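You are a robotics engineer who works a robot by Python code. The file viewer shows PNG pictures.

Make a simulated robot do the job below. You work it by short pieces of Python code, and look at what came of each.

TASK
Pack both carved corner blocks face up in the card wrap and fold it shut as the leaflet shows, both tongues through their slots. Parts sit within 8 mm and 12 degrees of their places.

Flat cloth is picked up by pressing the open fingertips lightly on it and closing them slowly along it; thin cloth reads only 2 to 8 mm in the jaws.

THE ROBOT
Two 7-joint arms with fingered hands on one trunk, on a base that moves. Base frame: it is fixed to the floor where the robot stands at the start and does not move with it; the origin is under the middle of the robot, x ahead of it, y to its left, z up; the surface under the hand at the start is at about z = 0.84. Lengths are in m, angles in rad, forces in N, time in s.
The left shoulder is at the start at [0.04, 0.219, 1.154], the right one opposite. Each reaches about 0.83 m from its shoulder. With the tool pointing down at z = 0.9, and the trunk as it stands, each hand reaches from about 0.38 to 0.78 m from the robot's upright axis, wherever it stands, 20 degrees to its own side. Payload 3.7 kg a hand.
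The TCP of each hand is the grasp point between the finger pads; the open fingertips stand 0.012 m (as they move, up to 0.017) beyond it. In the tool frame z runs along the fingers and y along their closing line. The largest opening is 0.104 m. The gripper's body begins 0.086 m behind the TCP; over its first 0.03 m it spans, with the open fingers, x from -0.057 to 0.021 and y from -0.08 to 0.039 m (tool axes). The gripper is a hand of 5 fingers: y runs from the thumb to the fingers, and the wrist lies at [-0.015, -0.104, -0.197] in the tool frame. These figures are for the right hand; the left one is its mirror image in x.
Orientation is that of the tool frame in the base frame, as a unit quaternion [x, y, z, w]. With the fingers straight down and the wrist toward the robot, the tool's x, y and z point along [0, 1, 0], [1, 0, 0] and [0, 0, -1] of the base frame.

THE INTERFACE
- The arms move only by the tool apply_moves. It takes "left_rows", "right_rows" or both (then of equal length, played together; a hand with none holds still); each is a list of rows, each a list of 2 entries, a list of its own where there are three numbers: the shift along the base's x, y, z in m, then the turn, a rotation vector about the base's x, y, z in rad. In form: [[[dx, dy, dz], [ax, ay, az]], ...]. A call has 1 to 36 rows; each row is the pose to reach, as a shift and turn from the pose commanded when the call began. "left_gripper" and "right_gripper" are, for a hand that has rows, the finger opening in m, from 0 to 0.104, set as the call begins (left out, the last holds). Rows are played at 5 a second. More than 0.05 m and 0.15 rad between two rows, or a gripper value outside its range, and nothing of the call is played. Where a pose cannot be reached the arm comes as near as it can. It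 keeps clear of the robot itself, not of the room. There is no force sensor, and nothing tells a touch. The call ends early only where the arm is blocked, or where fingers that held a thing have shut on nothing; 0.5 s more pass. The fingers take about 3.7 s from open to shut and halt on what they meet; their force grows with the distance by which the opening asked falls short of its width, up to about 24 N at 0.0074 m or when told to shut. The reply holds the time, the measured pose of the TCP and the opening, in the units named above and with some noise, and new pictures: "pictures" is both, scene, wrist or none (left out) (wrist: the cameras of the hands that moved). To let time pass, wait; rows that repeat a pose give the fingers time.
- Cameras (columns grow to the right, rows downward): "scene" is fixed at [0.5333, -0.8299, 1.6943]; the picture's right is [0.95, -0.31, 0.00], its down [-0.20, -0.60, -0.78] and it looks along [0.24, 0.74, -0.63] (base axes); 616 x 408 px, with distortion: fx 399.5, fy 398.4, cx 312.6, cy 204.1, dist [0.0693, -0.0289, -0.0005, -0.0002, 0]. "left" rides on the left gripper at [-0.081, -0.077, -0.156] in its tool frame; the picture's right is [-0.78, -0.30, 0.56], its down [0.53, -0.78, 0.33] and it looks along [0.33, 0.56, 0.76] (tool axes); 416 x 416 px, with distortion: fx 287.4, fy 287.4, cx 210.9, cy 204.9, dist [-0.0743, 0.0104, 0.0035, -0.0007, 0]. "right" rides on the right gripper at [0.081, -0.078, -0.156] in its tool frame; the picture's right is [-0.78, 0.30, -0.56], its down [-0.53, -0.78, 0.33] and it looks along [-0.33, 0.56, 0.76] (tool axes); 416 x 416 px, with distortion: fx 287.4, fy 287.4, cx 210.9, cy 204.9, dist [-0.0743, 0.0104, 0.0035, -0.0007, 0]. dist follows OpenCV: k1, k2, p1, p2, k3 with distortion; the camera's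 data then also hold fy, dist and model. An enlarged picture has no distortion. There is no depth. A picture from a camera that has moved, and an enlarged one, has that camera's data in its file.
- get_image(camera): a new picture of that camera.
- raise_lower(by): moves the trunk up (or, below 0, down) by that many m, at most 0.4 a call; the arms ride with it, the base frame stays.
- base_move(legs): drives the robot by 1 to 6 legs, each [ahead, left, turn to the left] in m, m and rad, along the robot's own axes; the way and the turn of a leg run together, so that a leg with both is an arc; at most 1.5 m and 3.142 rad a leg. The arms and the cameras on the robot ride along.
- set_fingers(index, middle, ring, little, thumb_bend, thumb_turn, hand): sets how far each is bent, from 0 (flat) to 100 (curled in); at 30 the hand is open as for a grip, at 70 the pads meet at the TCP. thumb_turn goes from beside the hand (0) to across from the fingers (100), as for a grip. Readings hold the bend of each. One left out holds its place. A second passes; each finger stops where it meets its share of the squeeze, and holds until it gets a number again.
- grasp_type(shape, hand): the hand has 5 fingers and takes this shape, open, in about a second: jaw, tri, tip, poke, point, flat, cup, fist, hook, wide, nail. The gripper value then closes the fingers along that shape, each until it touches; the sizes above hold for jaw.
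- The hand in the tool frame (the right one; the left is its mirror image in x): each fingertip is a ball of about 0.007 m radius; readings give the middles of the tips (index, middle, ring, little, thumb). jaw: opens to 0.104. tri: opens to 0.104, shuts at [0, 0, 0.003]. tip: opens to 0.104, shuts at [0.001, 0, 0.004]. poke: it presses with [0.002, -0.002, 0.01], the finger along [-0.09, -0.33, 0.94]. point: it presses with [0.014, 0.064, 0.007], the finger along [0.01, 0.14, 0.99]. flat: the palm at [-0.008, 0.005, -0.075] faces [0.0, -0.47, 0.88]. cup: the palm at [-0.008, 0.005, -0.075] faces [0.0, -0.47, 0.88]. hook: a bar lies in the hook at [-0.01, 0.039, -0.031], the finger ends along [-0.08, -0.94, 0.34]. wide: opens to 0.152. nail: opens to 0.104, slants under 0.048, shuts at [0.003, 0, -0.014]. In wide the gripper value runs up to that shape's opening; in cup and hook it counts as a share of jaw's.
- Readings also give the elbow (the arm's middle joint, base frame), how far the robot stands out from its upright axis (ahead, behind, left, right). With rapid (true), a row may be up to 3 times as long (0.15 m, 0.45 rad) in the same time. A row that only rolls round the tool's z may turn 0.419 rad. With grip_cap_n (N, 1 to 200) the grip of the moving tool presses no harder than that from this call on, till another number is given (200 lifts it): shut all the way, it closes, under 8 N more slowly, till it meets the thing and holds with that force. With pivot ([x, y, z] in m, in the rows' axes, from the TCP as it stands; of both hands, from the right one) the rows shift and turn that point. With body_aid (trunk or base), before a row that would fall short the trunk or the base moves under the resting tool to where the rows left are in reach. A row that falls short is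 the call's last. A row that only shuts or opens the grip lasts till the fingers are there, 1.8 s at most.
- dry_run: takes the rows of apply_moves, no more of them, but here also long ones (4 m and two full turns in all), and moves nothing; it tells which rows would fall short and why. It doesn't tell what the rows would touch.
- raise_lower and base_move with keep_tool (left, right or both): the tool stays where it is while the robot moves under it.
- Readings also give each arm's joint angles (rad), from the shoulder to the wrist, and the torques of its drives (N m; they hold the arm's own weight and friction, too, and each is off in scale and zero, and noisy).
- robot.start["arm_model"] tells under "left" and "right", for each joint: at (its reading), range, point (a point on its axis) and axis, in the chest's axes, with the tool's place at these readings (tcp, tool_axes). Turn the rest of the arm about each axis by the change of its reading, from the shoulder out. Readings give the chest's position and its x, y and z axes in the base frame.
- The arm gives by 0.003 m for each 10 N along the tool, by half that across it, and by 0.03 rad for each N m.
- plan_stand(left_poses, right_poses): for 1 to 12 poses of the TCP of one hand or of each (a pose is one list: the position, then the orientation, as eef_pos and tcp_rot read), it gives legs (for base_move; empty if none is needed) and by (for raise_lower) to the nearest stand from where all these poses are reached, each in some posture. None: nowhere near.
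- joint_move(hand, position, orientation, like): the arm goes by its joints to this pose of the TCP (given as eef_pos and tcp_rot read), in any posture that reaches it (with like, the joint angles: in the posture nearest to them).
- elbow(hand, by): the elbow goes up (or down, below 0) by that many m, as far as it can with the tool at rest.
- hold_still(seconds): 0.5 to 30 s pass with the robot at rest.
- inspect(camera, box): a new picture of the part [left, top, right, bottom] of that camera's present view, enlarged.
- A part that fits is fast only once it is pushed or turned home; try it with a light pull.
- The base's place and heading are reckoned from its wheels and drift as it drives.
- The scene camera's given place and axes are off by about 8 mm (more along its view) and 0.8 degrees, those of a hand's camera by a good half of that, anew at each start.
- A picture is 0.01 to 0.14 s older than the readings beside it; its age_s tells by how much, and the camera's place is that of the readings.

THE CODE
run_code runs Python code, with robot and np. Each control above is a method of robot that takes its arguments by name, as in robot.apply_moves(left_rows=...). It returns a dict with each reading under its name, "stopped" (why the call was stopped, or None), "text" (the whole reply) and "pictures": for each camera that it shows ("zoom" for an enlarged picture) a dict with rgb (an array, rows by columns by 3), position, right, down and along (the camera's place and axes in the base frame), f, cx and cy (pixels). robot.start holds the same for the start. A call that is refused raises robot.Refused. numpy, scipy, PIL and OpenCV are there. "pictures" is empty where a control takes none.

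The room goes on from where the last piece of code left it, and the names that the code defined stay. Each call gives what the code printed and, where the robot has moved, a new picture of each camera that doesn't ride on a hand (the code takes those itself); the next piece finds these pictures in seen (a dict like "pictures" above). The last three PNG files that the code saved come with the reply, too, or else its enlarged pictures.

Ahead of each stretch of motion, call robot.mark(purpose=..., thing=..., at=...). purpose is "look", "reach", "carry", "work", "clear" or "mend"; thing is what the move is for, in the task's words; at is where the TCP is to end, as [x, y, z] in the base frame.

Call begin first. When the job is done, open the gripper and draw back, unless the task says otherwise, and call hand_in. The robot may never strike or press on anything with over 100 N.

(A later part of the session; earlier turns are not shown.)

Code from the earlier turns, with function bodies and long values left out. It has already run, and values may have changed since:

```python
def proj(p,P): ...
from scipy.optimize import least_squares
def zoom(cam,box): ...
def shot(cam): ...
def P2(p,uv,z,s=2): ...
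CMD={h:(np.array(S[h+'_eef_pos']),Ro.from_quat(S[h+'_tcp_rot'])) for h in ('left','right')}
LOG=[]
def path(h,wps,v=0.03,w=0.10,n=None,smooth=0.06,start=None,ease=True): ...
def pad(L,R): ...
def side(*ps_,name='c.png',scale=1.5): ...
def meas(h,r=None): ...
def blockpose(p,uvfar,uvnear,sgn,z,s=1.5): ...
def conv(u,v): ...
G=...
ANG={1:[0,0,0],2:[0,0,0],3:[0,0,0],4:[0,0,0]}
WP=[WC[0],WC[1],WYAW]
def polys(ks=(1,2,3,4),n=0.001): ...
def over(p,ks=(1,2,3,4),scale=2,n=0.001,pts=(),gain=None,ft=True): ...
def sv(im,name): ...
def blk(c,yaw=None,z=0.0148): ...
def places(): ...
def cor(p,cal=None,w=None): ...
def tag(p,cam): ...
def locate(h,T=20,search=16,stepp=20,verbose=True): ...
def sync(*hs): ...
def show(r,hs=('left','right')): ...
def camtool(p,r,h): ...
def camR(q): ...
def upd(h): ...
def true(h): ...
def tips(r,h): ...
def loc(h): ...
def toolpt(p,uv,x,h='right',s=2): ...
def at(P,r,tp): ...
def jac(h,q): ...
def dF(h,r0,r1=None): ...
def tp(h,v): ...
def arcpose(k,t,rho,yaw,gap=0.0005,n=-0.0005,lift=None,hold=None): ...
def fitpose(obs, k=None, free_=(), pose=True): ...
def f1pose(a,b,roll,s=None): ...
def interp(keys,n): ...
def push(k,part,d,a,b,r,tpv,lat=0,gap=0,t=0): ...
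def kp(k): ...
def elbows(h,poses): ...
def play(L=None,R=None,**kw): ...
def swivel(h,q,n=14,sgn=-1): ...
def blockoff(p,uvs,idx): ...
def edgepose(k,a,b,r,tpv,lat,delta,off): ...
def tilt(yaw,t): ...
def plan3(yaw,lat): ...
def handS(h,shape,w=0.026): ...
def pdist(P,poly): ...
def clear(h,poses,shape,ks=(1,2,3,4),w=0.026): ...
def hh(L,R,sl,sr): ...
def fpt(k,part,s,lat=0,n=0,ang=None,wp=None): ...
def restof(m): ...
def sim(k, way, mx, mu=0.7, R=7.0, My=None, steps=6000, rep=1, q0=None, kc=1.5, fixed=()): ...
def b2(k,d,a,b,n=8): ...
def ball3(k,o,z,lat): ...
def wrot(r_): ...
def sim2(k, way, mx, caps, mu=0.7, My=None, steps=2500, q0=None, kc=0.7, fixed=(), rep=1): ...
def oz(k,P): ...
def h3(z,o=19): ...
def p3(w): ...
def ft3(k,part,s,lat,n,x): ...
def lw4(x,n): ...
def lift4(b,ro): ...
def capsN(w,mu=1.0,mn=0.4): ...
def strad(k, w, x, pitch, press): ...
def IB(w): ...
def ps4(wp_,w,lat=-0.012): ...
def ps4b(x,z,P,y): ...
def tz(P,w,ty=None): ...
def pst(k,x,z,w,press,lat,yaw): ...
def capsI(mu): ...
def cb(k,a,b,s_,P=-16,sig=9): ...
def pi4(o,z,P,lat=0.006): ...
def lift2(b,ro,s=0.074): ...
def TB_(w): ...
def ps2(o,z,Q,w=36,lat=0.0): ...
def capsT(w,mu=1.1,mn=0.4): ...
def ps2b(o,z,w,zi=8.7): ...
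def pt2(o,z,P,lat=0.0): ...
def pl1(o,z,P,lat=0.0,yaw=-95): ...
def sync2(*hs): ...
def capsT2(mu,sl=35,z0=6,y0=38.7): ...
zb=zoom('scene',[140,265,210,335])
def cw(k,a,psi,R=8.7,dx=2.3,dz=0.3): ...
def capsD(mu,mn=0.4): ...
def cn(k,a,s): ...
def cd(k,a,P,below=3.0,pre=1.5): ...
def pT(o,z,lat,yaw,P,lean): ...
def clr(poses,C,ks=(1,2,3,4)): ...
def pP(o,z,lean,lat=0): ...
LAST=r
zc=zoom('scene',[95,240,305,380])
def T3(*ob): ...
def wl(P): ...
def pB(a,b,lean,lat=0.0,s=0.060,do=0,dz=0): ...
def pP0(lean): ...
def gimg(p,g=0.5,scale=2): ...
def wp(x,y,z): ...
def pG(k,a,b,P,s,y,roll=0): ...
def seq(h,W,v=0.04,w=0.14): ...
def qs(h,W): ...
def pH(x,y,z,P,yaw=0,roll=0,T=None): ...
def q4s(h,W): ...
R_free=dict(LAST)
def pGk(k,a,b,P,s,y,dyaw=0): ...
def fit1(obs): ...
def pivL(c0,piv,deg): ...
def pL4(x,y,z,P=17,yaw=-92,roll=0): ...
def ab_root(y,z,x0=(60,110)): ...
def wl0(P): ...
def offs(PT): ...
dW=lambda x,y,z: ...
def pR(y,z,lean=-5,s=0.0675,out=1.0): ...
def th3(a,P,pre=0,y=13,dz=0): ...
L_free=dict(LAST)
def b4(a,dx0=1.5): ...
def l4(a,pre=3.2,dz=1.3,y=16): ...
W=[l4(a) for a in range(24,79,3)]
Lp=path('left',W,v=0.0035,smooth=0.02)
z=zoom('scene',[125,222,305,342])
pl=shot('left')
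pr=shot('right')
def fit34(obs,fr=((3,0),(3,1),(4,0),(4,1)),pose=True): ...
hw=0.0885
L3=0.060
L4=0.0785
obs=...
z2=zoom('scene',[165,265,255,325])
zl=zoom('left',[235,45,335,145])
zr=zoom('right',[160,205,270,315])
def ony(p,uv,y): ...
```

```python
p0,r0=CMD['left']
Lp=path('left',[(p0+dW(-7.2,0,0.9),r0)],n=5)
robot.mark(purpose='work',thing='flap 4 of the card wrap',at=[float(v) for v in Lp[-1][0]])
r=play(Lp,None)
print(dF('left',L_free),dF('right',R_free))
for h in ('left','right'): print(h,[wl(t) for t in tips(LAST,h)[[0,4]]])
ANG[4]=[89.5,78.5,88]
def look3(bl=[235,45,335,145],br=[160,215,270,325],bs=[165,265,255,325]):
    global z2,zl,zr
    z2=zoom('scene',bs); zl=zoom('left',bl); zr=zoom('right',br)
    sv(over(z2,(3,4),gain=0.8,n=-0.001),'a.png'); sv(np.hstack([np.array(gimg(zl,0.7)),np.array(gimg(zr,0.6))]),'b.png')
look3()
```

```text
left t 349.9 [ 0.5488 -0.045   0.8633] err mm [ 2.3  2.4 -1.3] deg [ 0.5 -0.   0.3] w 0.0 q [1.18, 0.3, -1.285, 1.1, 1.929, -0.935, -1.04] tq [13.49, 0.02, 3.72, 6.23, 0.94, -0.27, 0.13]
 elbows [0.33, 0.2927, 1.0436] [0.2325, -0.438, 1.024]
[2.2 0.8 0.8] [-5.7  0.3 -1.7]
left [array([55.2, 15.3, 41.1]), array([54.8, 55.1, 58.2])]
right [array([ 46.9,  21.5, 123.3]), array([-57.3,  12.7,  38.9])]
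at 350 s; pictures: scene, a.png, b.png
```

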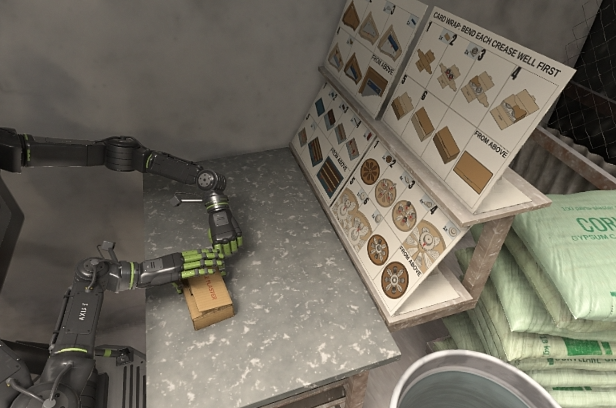

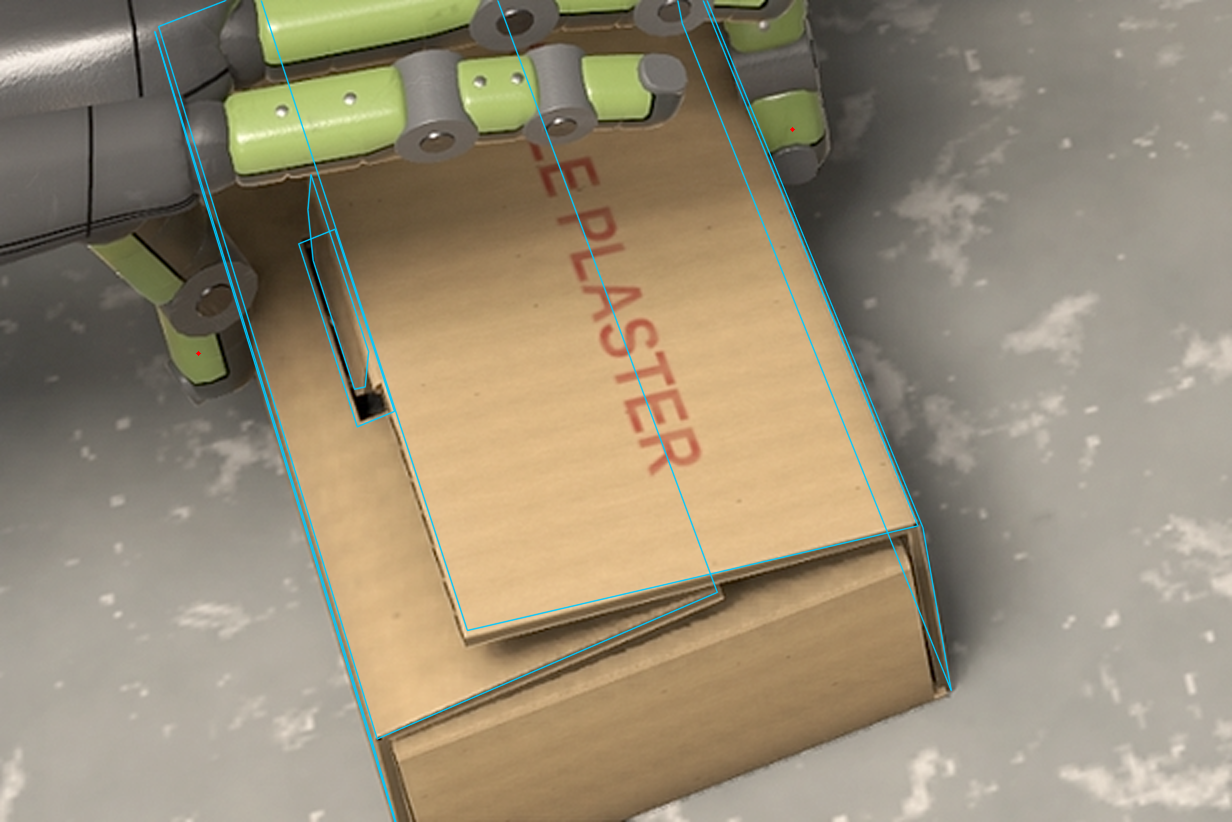

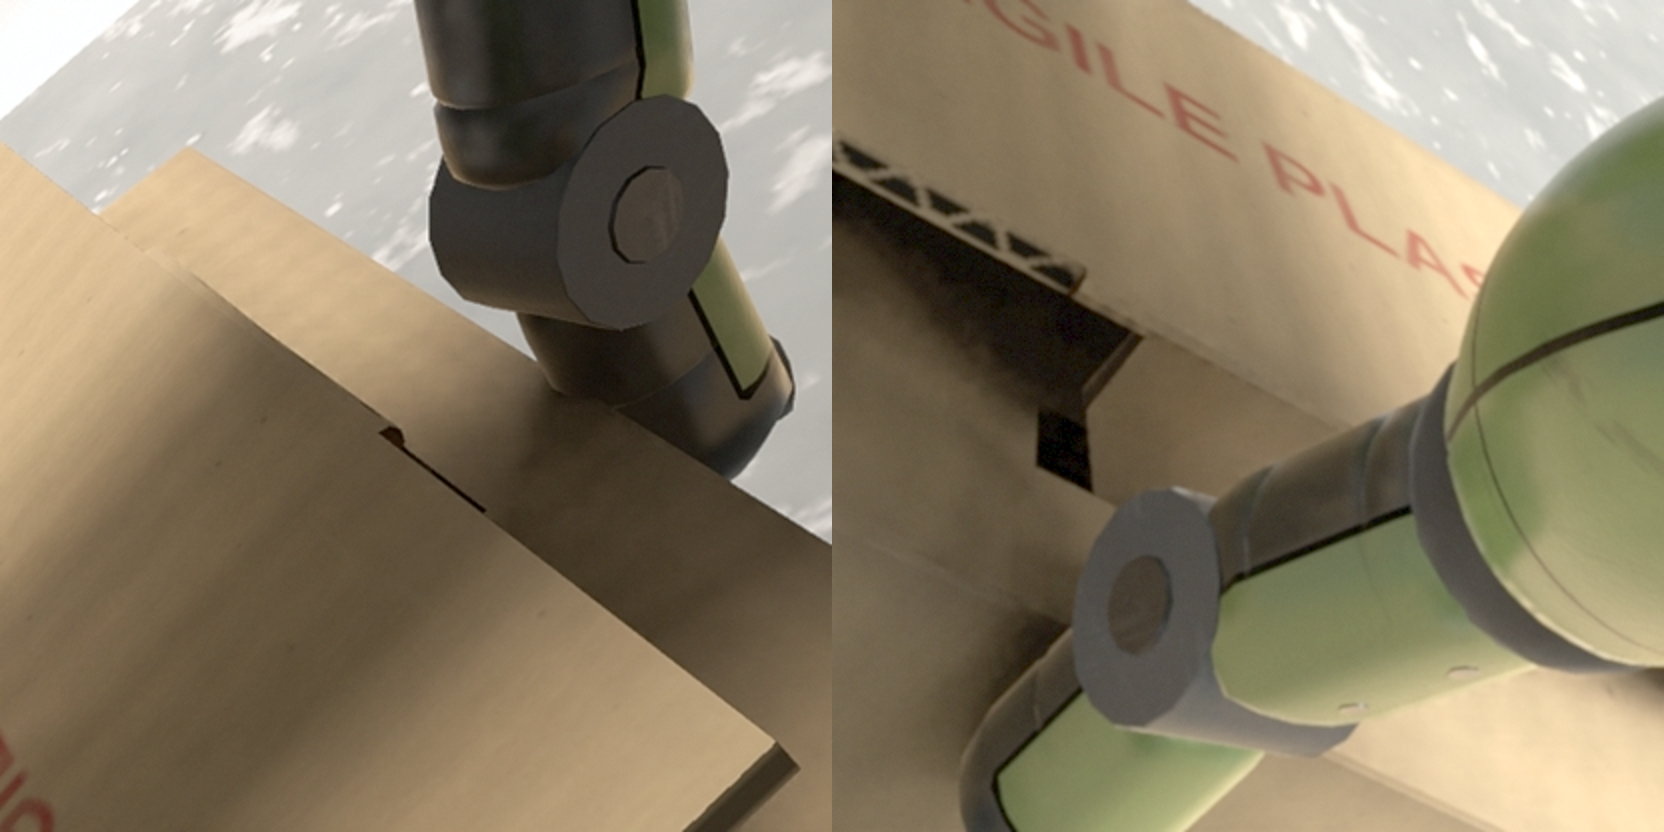

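```python
print('shoulder',ony(zr,(254,408),22.0),'root',ony(zr,(311,337),22.0),'slot near',ony(zr,(204,463),22.8),'slot far',ony(zr,(208,405),22.8))
print('neck',wl(T3((zr,256,270),(zl,379,432))))
obs=[(z2,(467,641),(4,1,L4,-hw,0)),(z2,(917,527),(4,1,0,-hw,0)),(zl,(788,755),(4,1,L4,hw,0)),(z2,(720,595),(3,1,L3,-hw,0)),(z2,(378,740),(3,1,0,-hw,0))]
fit34(obs,pose=False)
print('tip',wl(fpt(4,2,0.016)),'root',wl(fpt(4,2,0)))
p,q=true('right'); print('TCP',wl(p))
for t in ([0.006,0.059,0.003],[0.006,0.033,0.008],[0.006,0.007,0.004],[-0.011,0.007,0.004],[-0.027,0.008,0]): print(t,wl(p+q.apply(t)))
# logged fingertip paths of right index by bend
seen_b={}
for r_ in LOG:
    b=r_.get('right_bend'); 
    if b: seen_b[(b[0])]=(r_['right_shape'],r_['right_fingertips'][0])
for k in sorted(seen_b): print(k,seen_b[k])
```

```text
shoulder [-31.4  22.   53.1] root [-29.8  22.   60.9] slot near [-33.4  22.8  47.2] slot far [-27.2  22.8  47.7]
neck [-30.1  30.1  64.8]
WP [ 0.4856 -0.1285  7.9366] {3: [90.5, 84.6, 0.0], 4: [90.0, 78.8, 88.0]} res [-0.5 -0.4 -0.4  0.5 -0.4  0.8 -0.1  0.   0.2  0.2]
tip [-33.1  -0.   47.8] root [-29.5  -0.   63.3]
TCP [-22.5  14.3  61.2]
[0.006, 0.059, 0.003] [30.3 17.4 88.2]
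[0.006, 0.033, 0.008] [10.3 18.5 70.8]
[0.006, 0.007, 0.004] [-14.1  19.8  61.2]
[-0.011, 0.007, 0.004] [-15.1   2.9  61.3]
[-0.027, 0.008, 0] [-17.1 -13.   65.3]
5.0 ('fingers', [0.011, 0.0908, -0.0192])
13.0 ('fingers', [0.0089, 0.0811, -0.0089])
30.0 ('nail', [0.0003, 0.0581, 0.002])
31.0 ('nail', [0.0003, 0.0581, 0.002])
33.0 ('jaw', [0.0053, 0.0555, 0.0042])
34.0 ('nail', [0.0, 0.0535, 0.0037])
35.0 ('nail', [0.0002, 0.0523, 0.0039])
36.0 ('nail', [-0.0012, 0.0502, 0.0041])
41.0 ('nail', [0.0001, 0.0447, 0.0032])
42.0 ('jaw', [0.0059, 0.0438, 0.0038])
43.0 ('nail', [-0.0001, 0.0431, 0.0032])
44.0 ('nail', [0.0003, 0.0419, 0.0015])
47.0 ('tip', [0.0004, 0.0359, 0.0036])
48.0 ('tip', [0.0002, 0.0342, 0.0045])
49.0 ('tip', [0.0006, 0.0343, 0.0038])
50.0 ('tip', [-0.0002, 0.0329, 0.0039])
51.0 ('nail', [-0.0001, 0.0367, -0.0053])
54.0 ('tip', [-0.0004, 0.0269, 0.0042])
55.0 ('tip', [-0.0003, 0.0268, 0.0045])
56.0 ('tip', [-0.0003, 0.0236, 0.0038])
60.0 ('nail', [0.0006, 0.0301, -0.0142])
62.0 ('nail', [0.0016, 0.0289, -0.0141])
63.0 ('nail', [0.0016, 0.0289, -0.0141])
64.0 ('nail', [0.0011, 0.0266, -0.014])
65.0 ('nail', [0.001, 0.0276, -0.0144])
66.0 ('nail', [0.0019, 0.0263, -0.0144])
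67.0 ('nail', [0.0016, 0.0252, -0.0141])
68.0 ('nail', [0.0016, 0.025, -0.0147])
69.0 ('tip', [0.0034, 0.004, 0.0039])
70.0 ('tip', [0.0018, 0.0036, 0.0036])
71.0 ('nail', [0.0023, 0.0204, -0.0134])
73.0 ('nail', [0.0031, 0.0164, -0.0172])
74.0 ('nail', [0.0029, 0.0099, -0.0139])
75.0 ('nail', [0.0044, 0.0129, -0.017])
at 350 s; pictures: none, as the robot has not moved
```

```python
robot.mark(purpose='work',thing='tongue of flap 4 through the slot of flap 3',at=[float(v) for v in CMD['right'][0]])
th0=np.array(LAST['right_fingertips'][4])
r=robot.set_fingers(index=56,middle=56,hand='right'); LAST=r; LOG.append(r)
print(r['stopped'],r['right_bend'],r['right_fingertips'],[wl(t) for t in tips(LAST,'right')[[0,1,4]]])
if np.linalg.norm(np.array(r['right_fingertips'][4])-th0)<0.002:
    r=robot.set_fingers(index=68,middle=68,hand='right'); LAST=r; LOG.append(r)
    print(r['stopped'],r['right_bend'],r['right_fingertips'],[wl(t) for t in tips(LAST,'right')[[0,1,4]]])
print(dF('left',L_free),dF('right',R_free))
look3()
```

```text
None [40.0, 39.0, 5.0, 6.0, 33.0, 100.0] [[0.0073, 0.0461, 0.002], [-0.0119, 0.0452, 0.0076], [-0.031, 0.0918, -0.0199], [-0.0508, 0.0734, -0.0326], [-0.0008, -0.0423, 0.003]] [array([18.9, 19.8, 81.2]), array([19.8,  0.5, 75.9]), array([-57.4,  15.9,  36. ])]
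[2.3 0.4 0.1] [-2.   2.  -5.1]
at 351 s; pictures: scene, a.png, b.png
```

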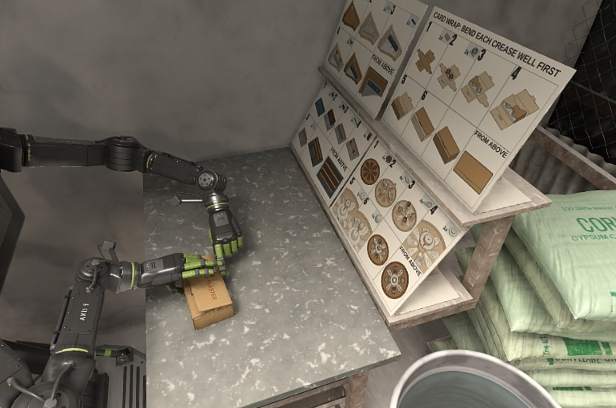

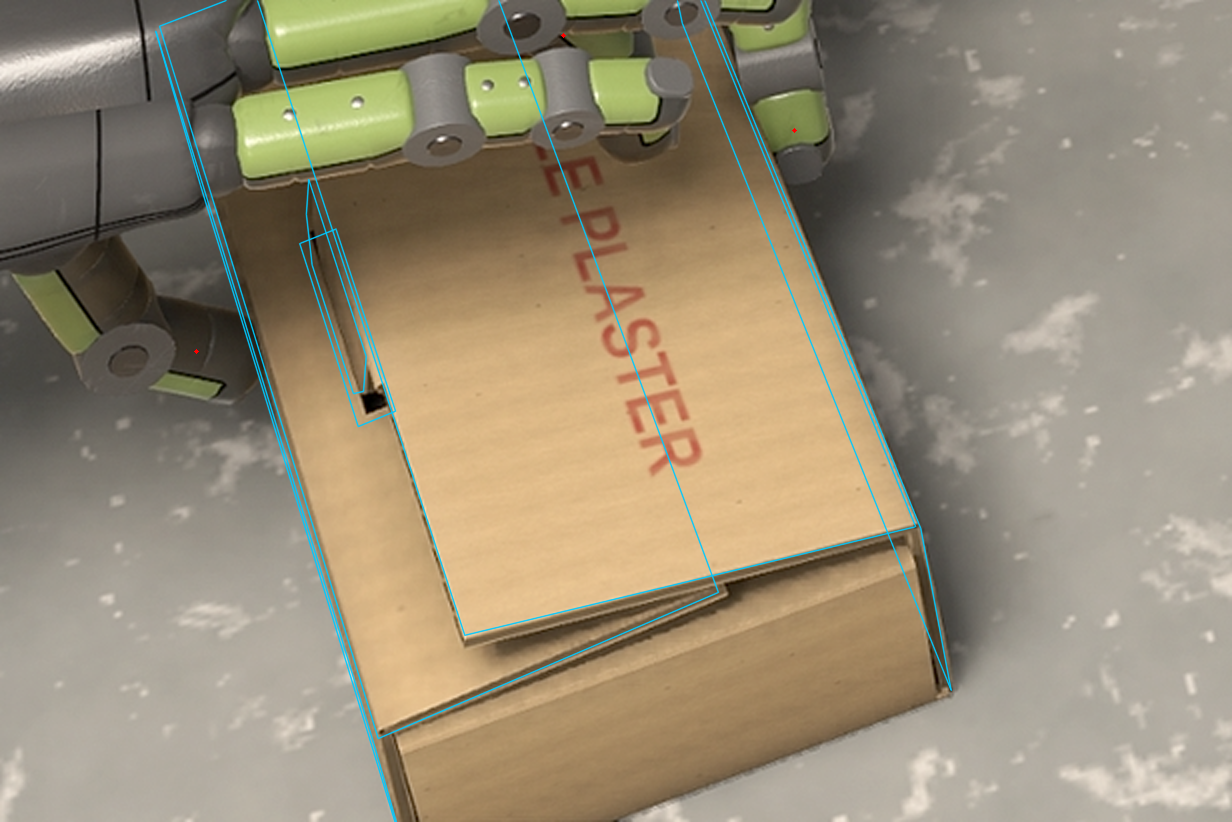

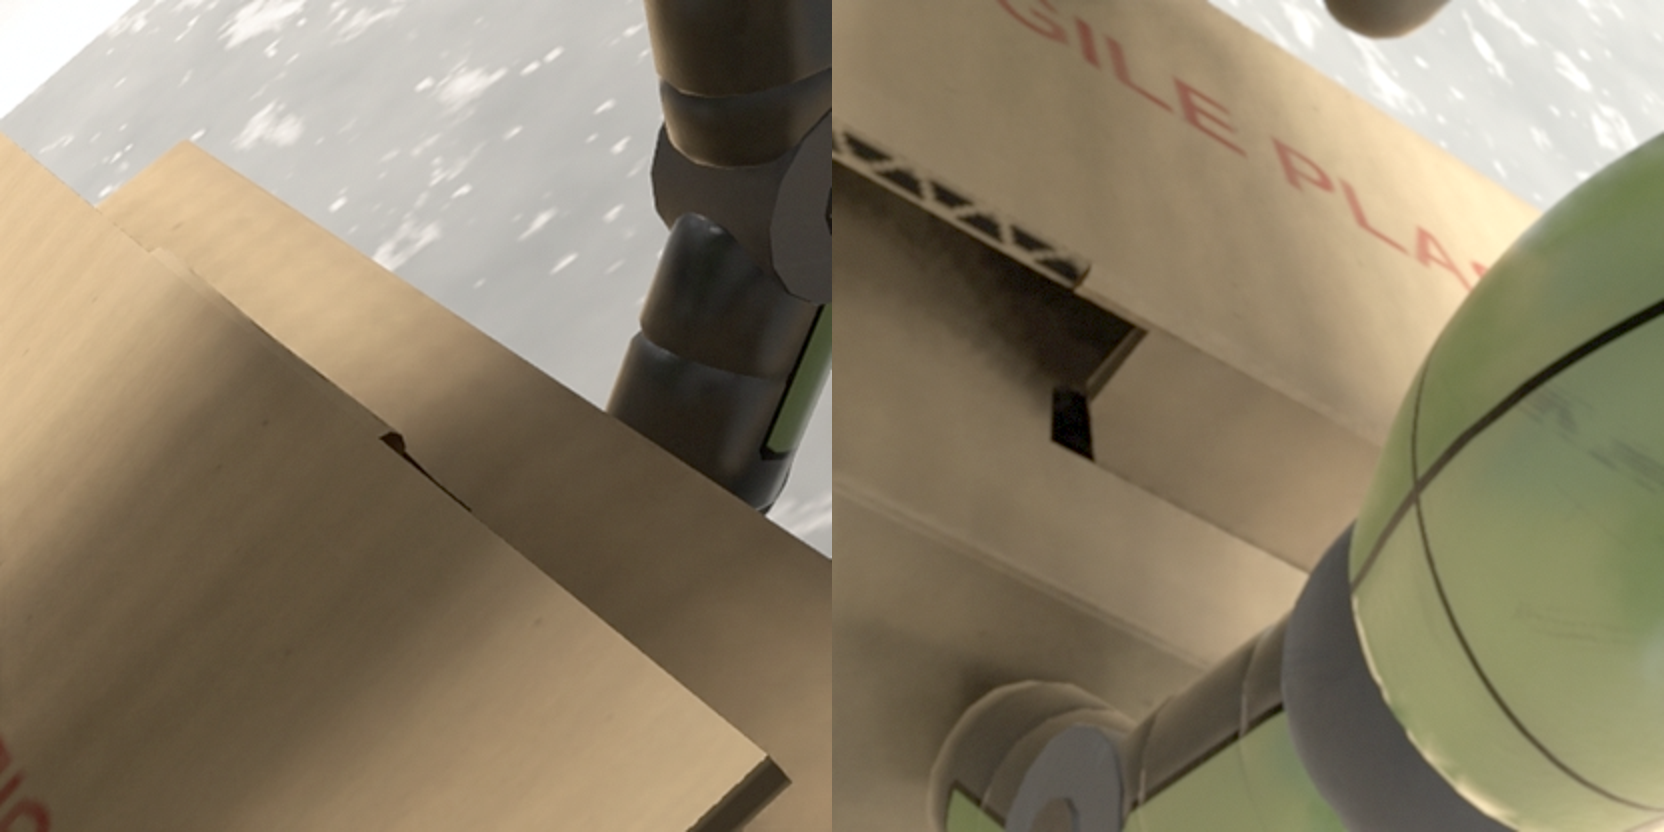

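```python
r=robot.get_image(camera='right'); print(r['text'])
pr=tag(r['pictures']['right'],'right')
if 'right_fingertips' in r:
    LAST=r
    for h in ('left','right'): print(h,[wl(t) for t in tips(LAST,h)[[0,1,4]]])
    print(dF('left',L_free),dF('right',R_free))
look3(); pl=shot('left')
sv(np.hstack([over(pl,(3,4),gain=0.6),over(pr,(3,4),gain=0.6)]),'c.png')
```

```text
taken
at 351 s; pictures: a.png, b.png, c.png
```

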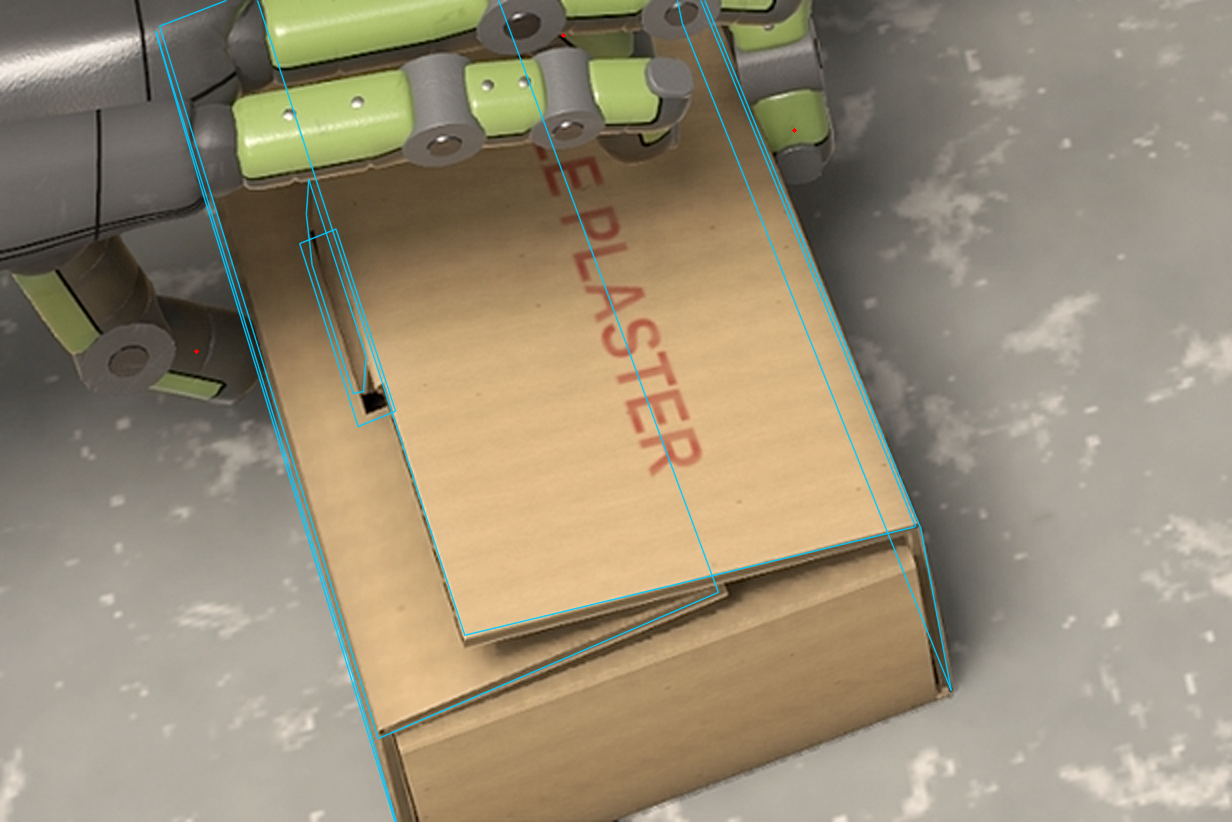

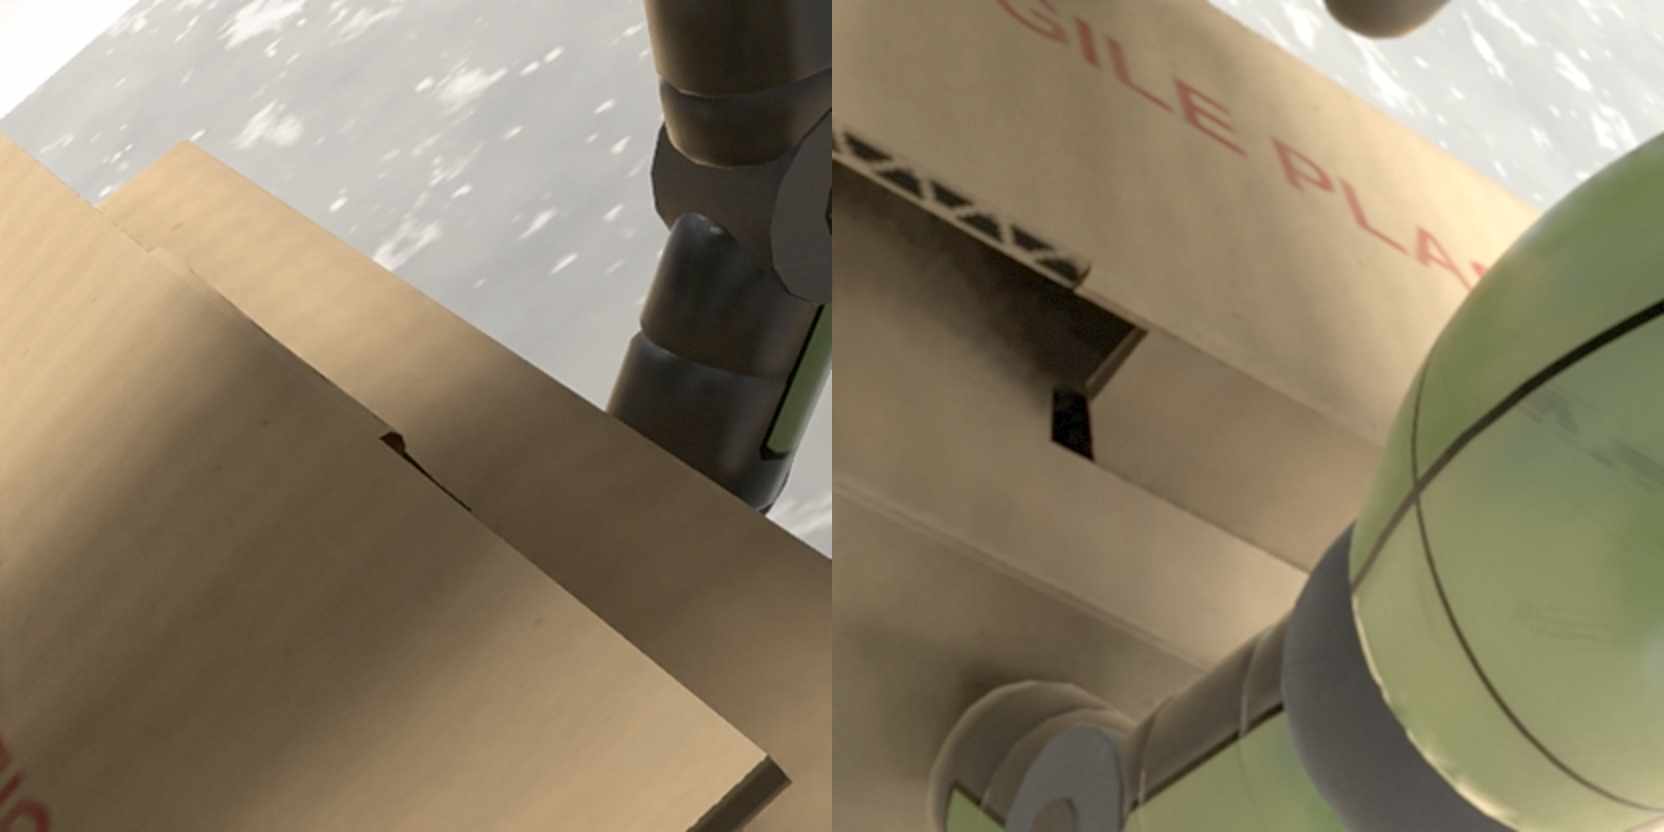

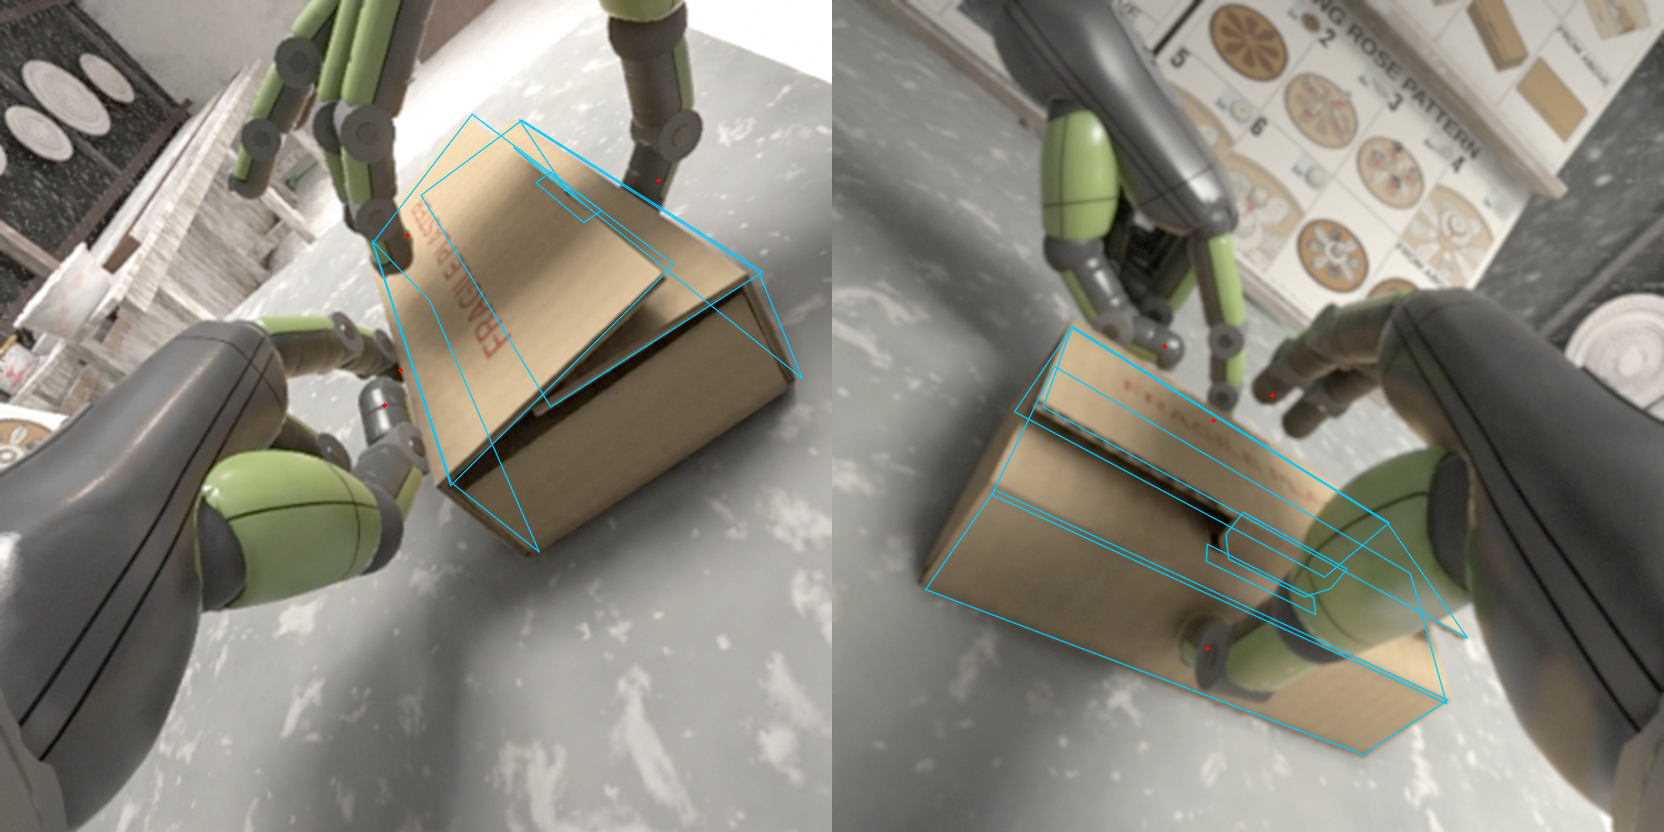

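```python
show(LAST,['left','right']); show(LOG[-2],['left','right'])
za=zoom('scene',[182,298,242,338]); zb=zoom('left',[200,110,420,330]); zc=zoom('right',[30,150,180,300])
gimg(za,0.8).save('a.png'); sv(np.hstack([np.array(gimg(zb,0.6)),np.array(gimg(zc,0.6))]),'b.png')
```

```text
left t 351.2 [ 0.5493 -0.0448  0.8628] err mm [ 2.8  2.6 -1.8] deg [ 0.5 -0.   0.3] w 0.0 q [1.178, 0.302, -1.285, 1.105, 1.927, -0.934, -1.038] tq [14.23, -0.34, 3.91, 6.14, 0.91, -0.33, 0.13]
right t 351.2 [ 0.4614 -0.1169  0.8994] err mm [-1.9 -0.8  0.5] deg [-0.1 -0.1 -0. ] w 0.0741 q [0.969, 0.82, -1.485, 2.321, -0.138, -1.419, 1.485] tq [7.83, 0.54, 4.36, 3.41, -2.23, 0.31, 0.06]
left t 349.9 [ 0.5493 -0.0448  0.8628] err mm [ 2.8  2.6 -1.8] deg [ 0.5 -0.   0.3] w 0.0 q [1.18, 0.3, -1.285, 1.1, 1.929, -0.935, -1.04] tq [13.49, 0.02, 3.72, 6.23, 0.94, -0.27, 0.13]
right t 349.9 [ 0.4614 -0.1169  0.8994] err mm [-1.9 -0.8  0.5] deg [-0.1 -0.1 -0. ] w 0.1195 q [0.97, 0.822, -1.484, 2.323, -0.131, -1.419, 1.484] tq [7.69, 0.39, 4.13, 2.31, -1.94, 0.58, 0.05]
Traceback (most recent call last):
  File "code239", line 2, in <module>
    za=zoom('scene',[182,298,242,338]); zb=zoom('left',[200,110,420,330]); zc=zoom('right',[30,150,180,300])
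                                           ~~~~^^^^^^^^^^^^^^^^^^^^^^^^^^
  File "code9", line 4, in zoom
    return tag(robot.inspect(camera=cam,box=[int(b) for b in box])['pictures']['zoom'],cam)
               ~~~~~~~~~~~~~^^^^^^^^^^^^^^^^^^^^^^^^^^^^^^^^^^^^^^
Refused: 420 is not a number from 0 to 416
at 351 s; pictures: 1172_zoom.png
```

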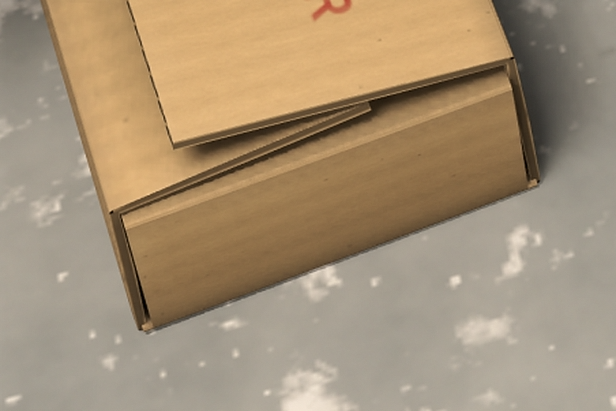

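```python
zb=zoom('left',[200,100,416,316]); zc=zoom('right',[30,150,180,300])
gimg(za,0.8).save('a.png'); sv(np.hstack([np.array(gimg(zb,0.6)),np.array(gimg(zc,0.6))]),'b.png')
```

```text
at 351 s; pictures: a.png, b.png
```

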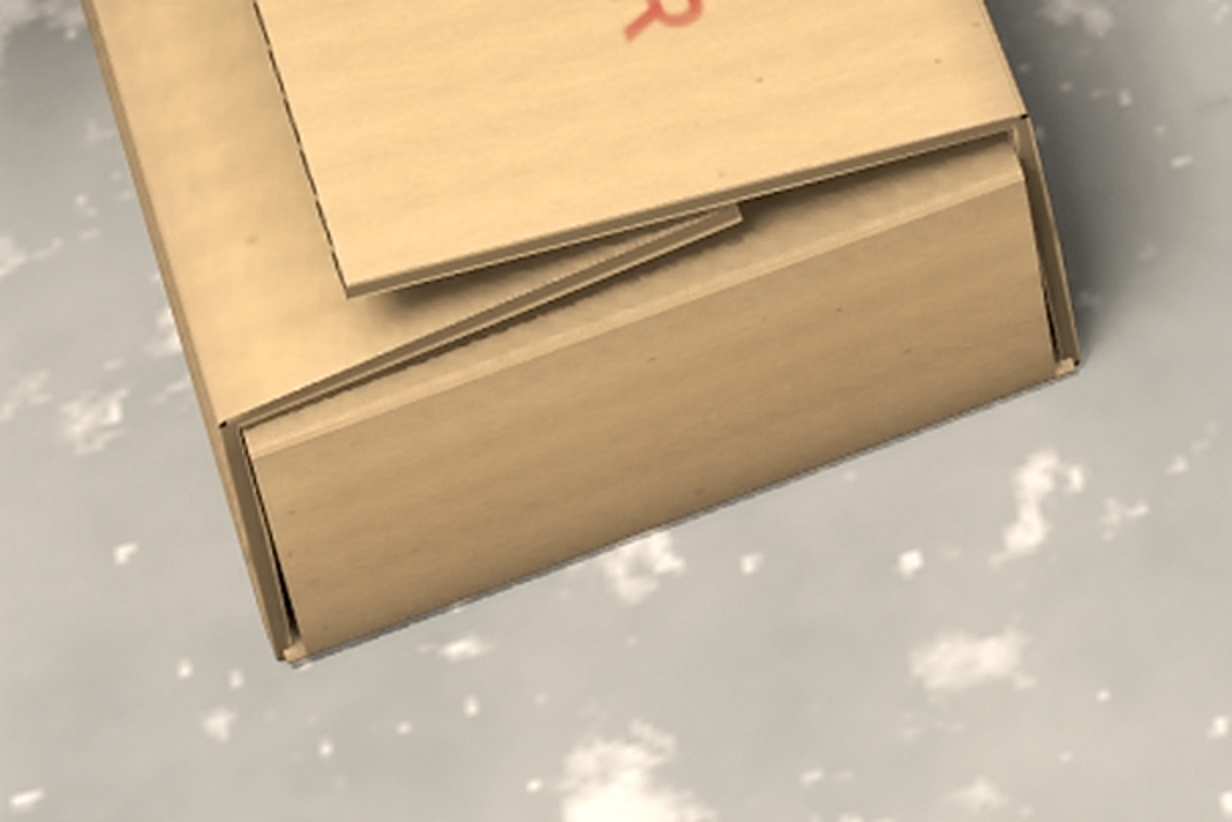

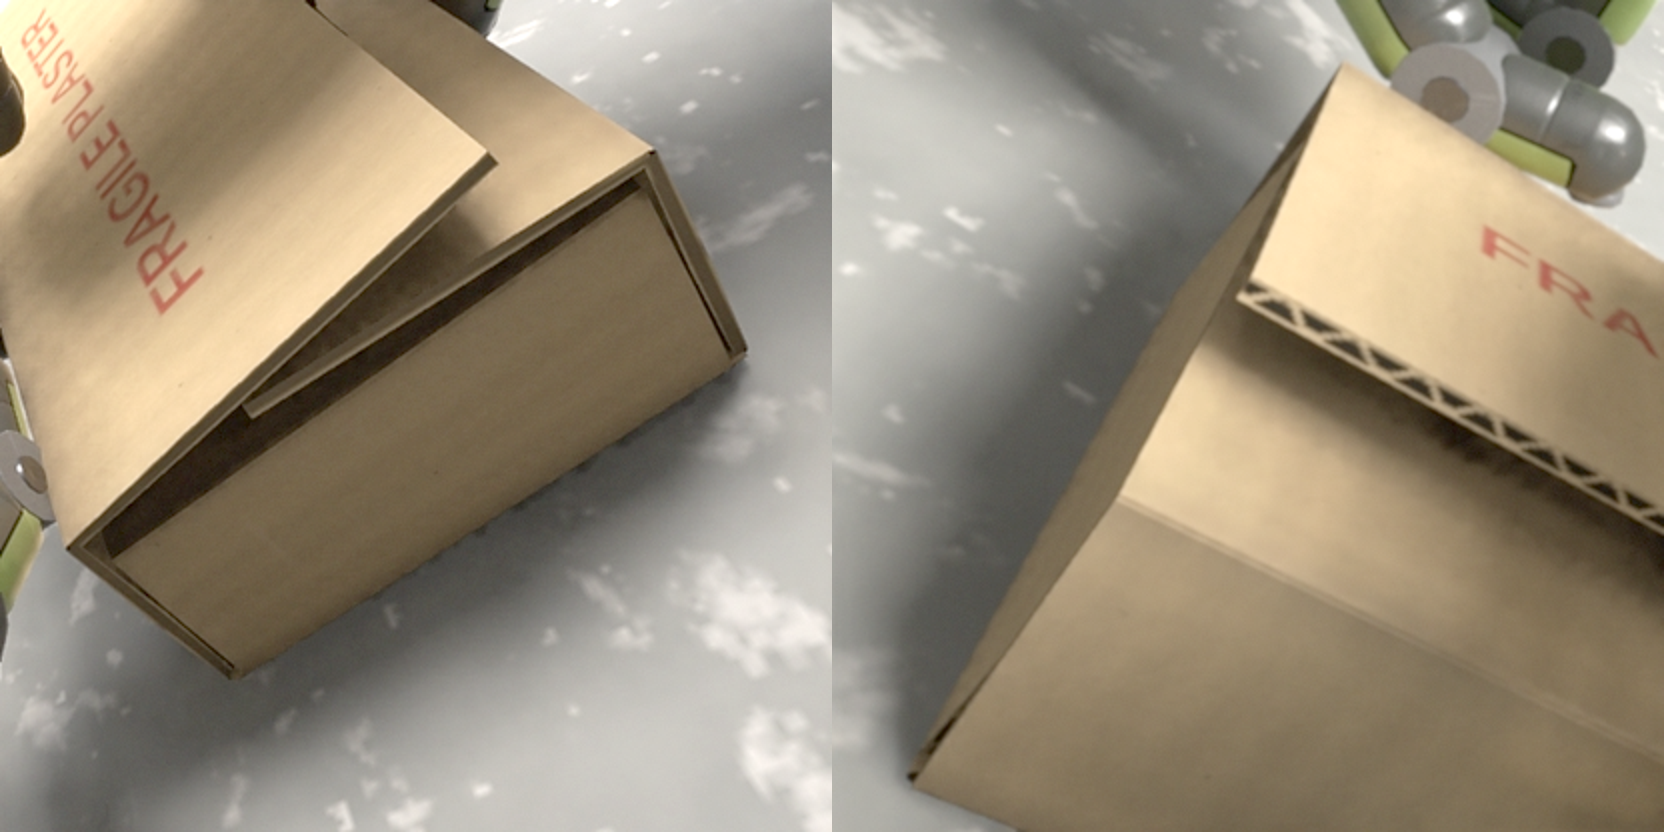

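```python
obs=[(za,(229,426),(3,1,0,-hw,0)),(za,(285,656),(3,0,0,-hw,0)),(za,(1022,120),(4,1,0,-hw,0)),(za,(1073,362),(4,0,0,-hw,0)),(za,(348,291),(4,1,L4,-hw,0)),(za,(740,210),(3,1,L3,-hw,0)),
(zb,(651,158),(3,1,0,hw,0)),(zb,(741,350),(3,0,0,hw,0)),(zb,(76,548),(4,1,0,hw,0)),(zb,(232,674),(4,0,0,hw,0)),(zb,(492,157),(4,1,L4,hw,0)),(zb,(247,412),(3,1,L3,hw,0)),
(zc,(85,775),(3,0,0,hw,0)),(zc,(412,290),(4,1,L4,hw,0))]
fit34(obs)
for p,uv,k in obs: print(k[:3],ony(p,uv,k[3]*1000))
for h in ('left','right'): print(h,[wl(t) for t in tips(LAST,h)[[0,1,4]]])
print('tip',wl(fpt(4,2,0.016)),'root',wl(fpt(4,2,0)),'slot c',wl(fpt(3,1,0.0156)))
```

```text
WP [ 0.4874 -0.128   7.092 ] {3: [91.7, 82.7, 0.0], 4: [90.6, 79.8, 88.0]} res [ 0.2  0.2  0.3  0.2  0.3  0.6  0.2  0.5 -0.3  0.3  0.1  0.2  0.8  0.6  1.5  1.2 -0.6  0.4  0.4  0.7  0.8 -0.  -0.2 -0.1  1.1  0.   1.  -0.1]
(3, 1, 0) [-46.3 -88.5  45.4]
(3, 0, 0) [-47.7 -88.5   0.5]
(4, 1, 0) [ 46.8 -88.5  49. ]
(4, 0, 0) [ 47.4 -88.5   0.9]
(4, 1, 0.0785) [-30.1 -88.5  61.4]
(3, 1, 0.06) [ 13.5 -88.5  51. ]
(3, 1, 0) [-45.7  88.5  46.3]
(3, 0, 0) [-46.7  88.5   2.9]
(4, 1, 0) [46.3 88.5 48. ]
(4, 0, 0) [47.2 88.5  1.3]
(4, 1, 0.0785) [-29.7  88.5  61.8]
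(3, 1, 0.06) [13.5 88.5 50.6]
(3, 0, 0) [-38.6  88.5 -12.5]
(4, 1, 0.0785) [-22.2  88.5  54.7]
left [array([53.6, 16. , 40.6]), array([81.9, 97. , 76.5]), array([52.9, 54. , 57.9])]
right [array([16.7, 19.8, 81.2]), array([17.9,  0.5, 75.9]), array([-59.6,  14.8,  36. ])]
tip [-33.6   0.   45.5] root [-30.4  -0.   61.1] slot c [-30.6  -0.   46.5]
at 351 s; pictures: none, as the robot has not moved
```

```python
r=robot.set_fingers(index=68,middle=68,hand='right'); LAST=r; LOG.append(r)
def st():
    r=LAST; print(r['stopped'],r['right_bend'],r['right_fingertips'][:2],r['right_fingertips'][4]); print('R',[wl(t) for t in tips(LAST,'right')[[0,1,4]]],'L',wl(tips(LAST,'left')[0])); print(dF('left',L_free),dF('right',R_free))
st()
def look4():
    global za,zb,zr
    za=zoom('scene',[170,275,260,335]); zb=zoom('left',[200,70,416,286]); zr=zoom('right',[160,215,270,325])
    gimg(za,0.8).save('a.png'); sv(np.hstack([np.array(gimg(zb,0.6)),np.array(gimg(zr,0.6))]),'b.png')
look4()
```

```text
None [67.0, 71.0, 5.0, 6.0, 45.0, 99.0] [[0.0067, 0.0113, 0.0038], [-0.0102, 0.0061, 0.0032]] [-0.0008, -0.0423, 0.003]
R [array([-13.1,  21.6,  62.5]), array([-18.6,   5. ,  60.4]), array([-60.1,  16.1,  36.2])] L [53.3 15.9 40.7]
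[2.4 0.6 0.2] [-1.3  2.1 -3.2]
at 352 s; pictures: scene, a.png, b.png
```

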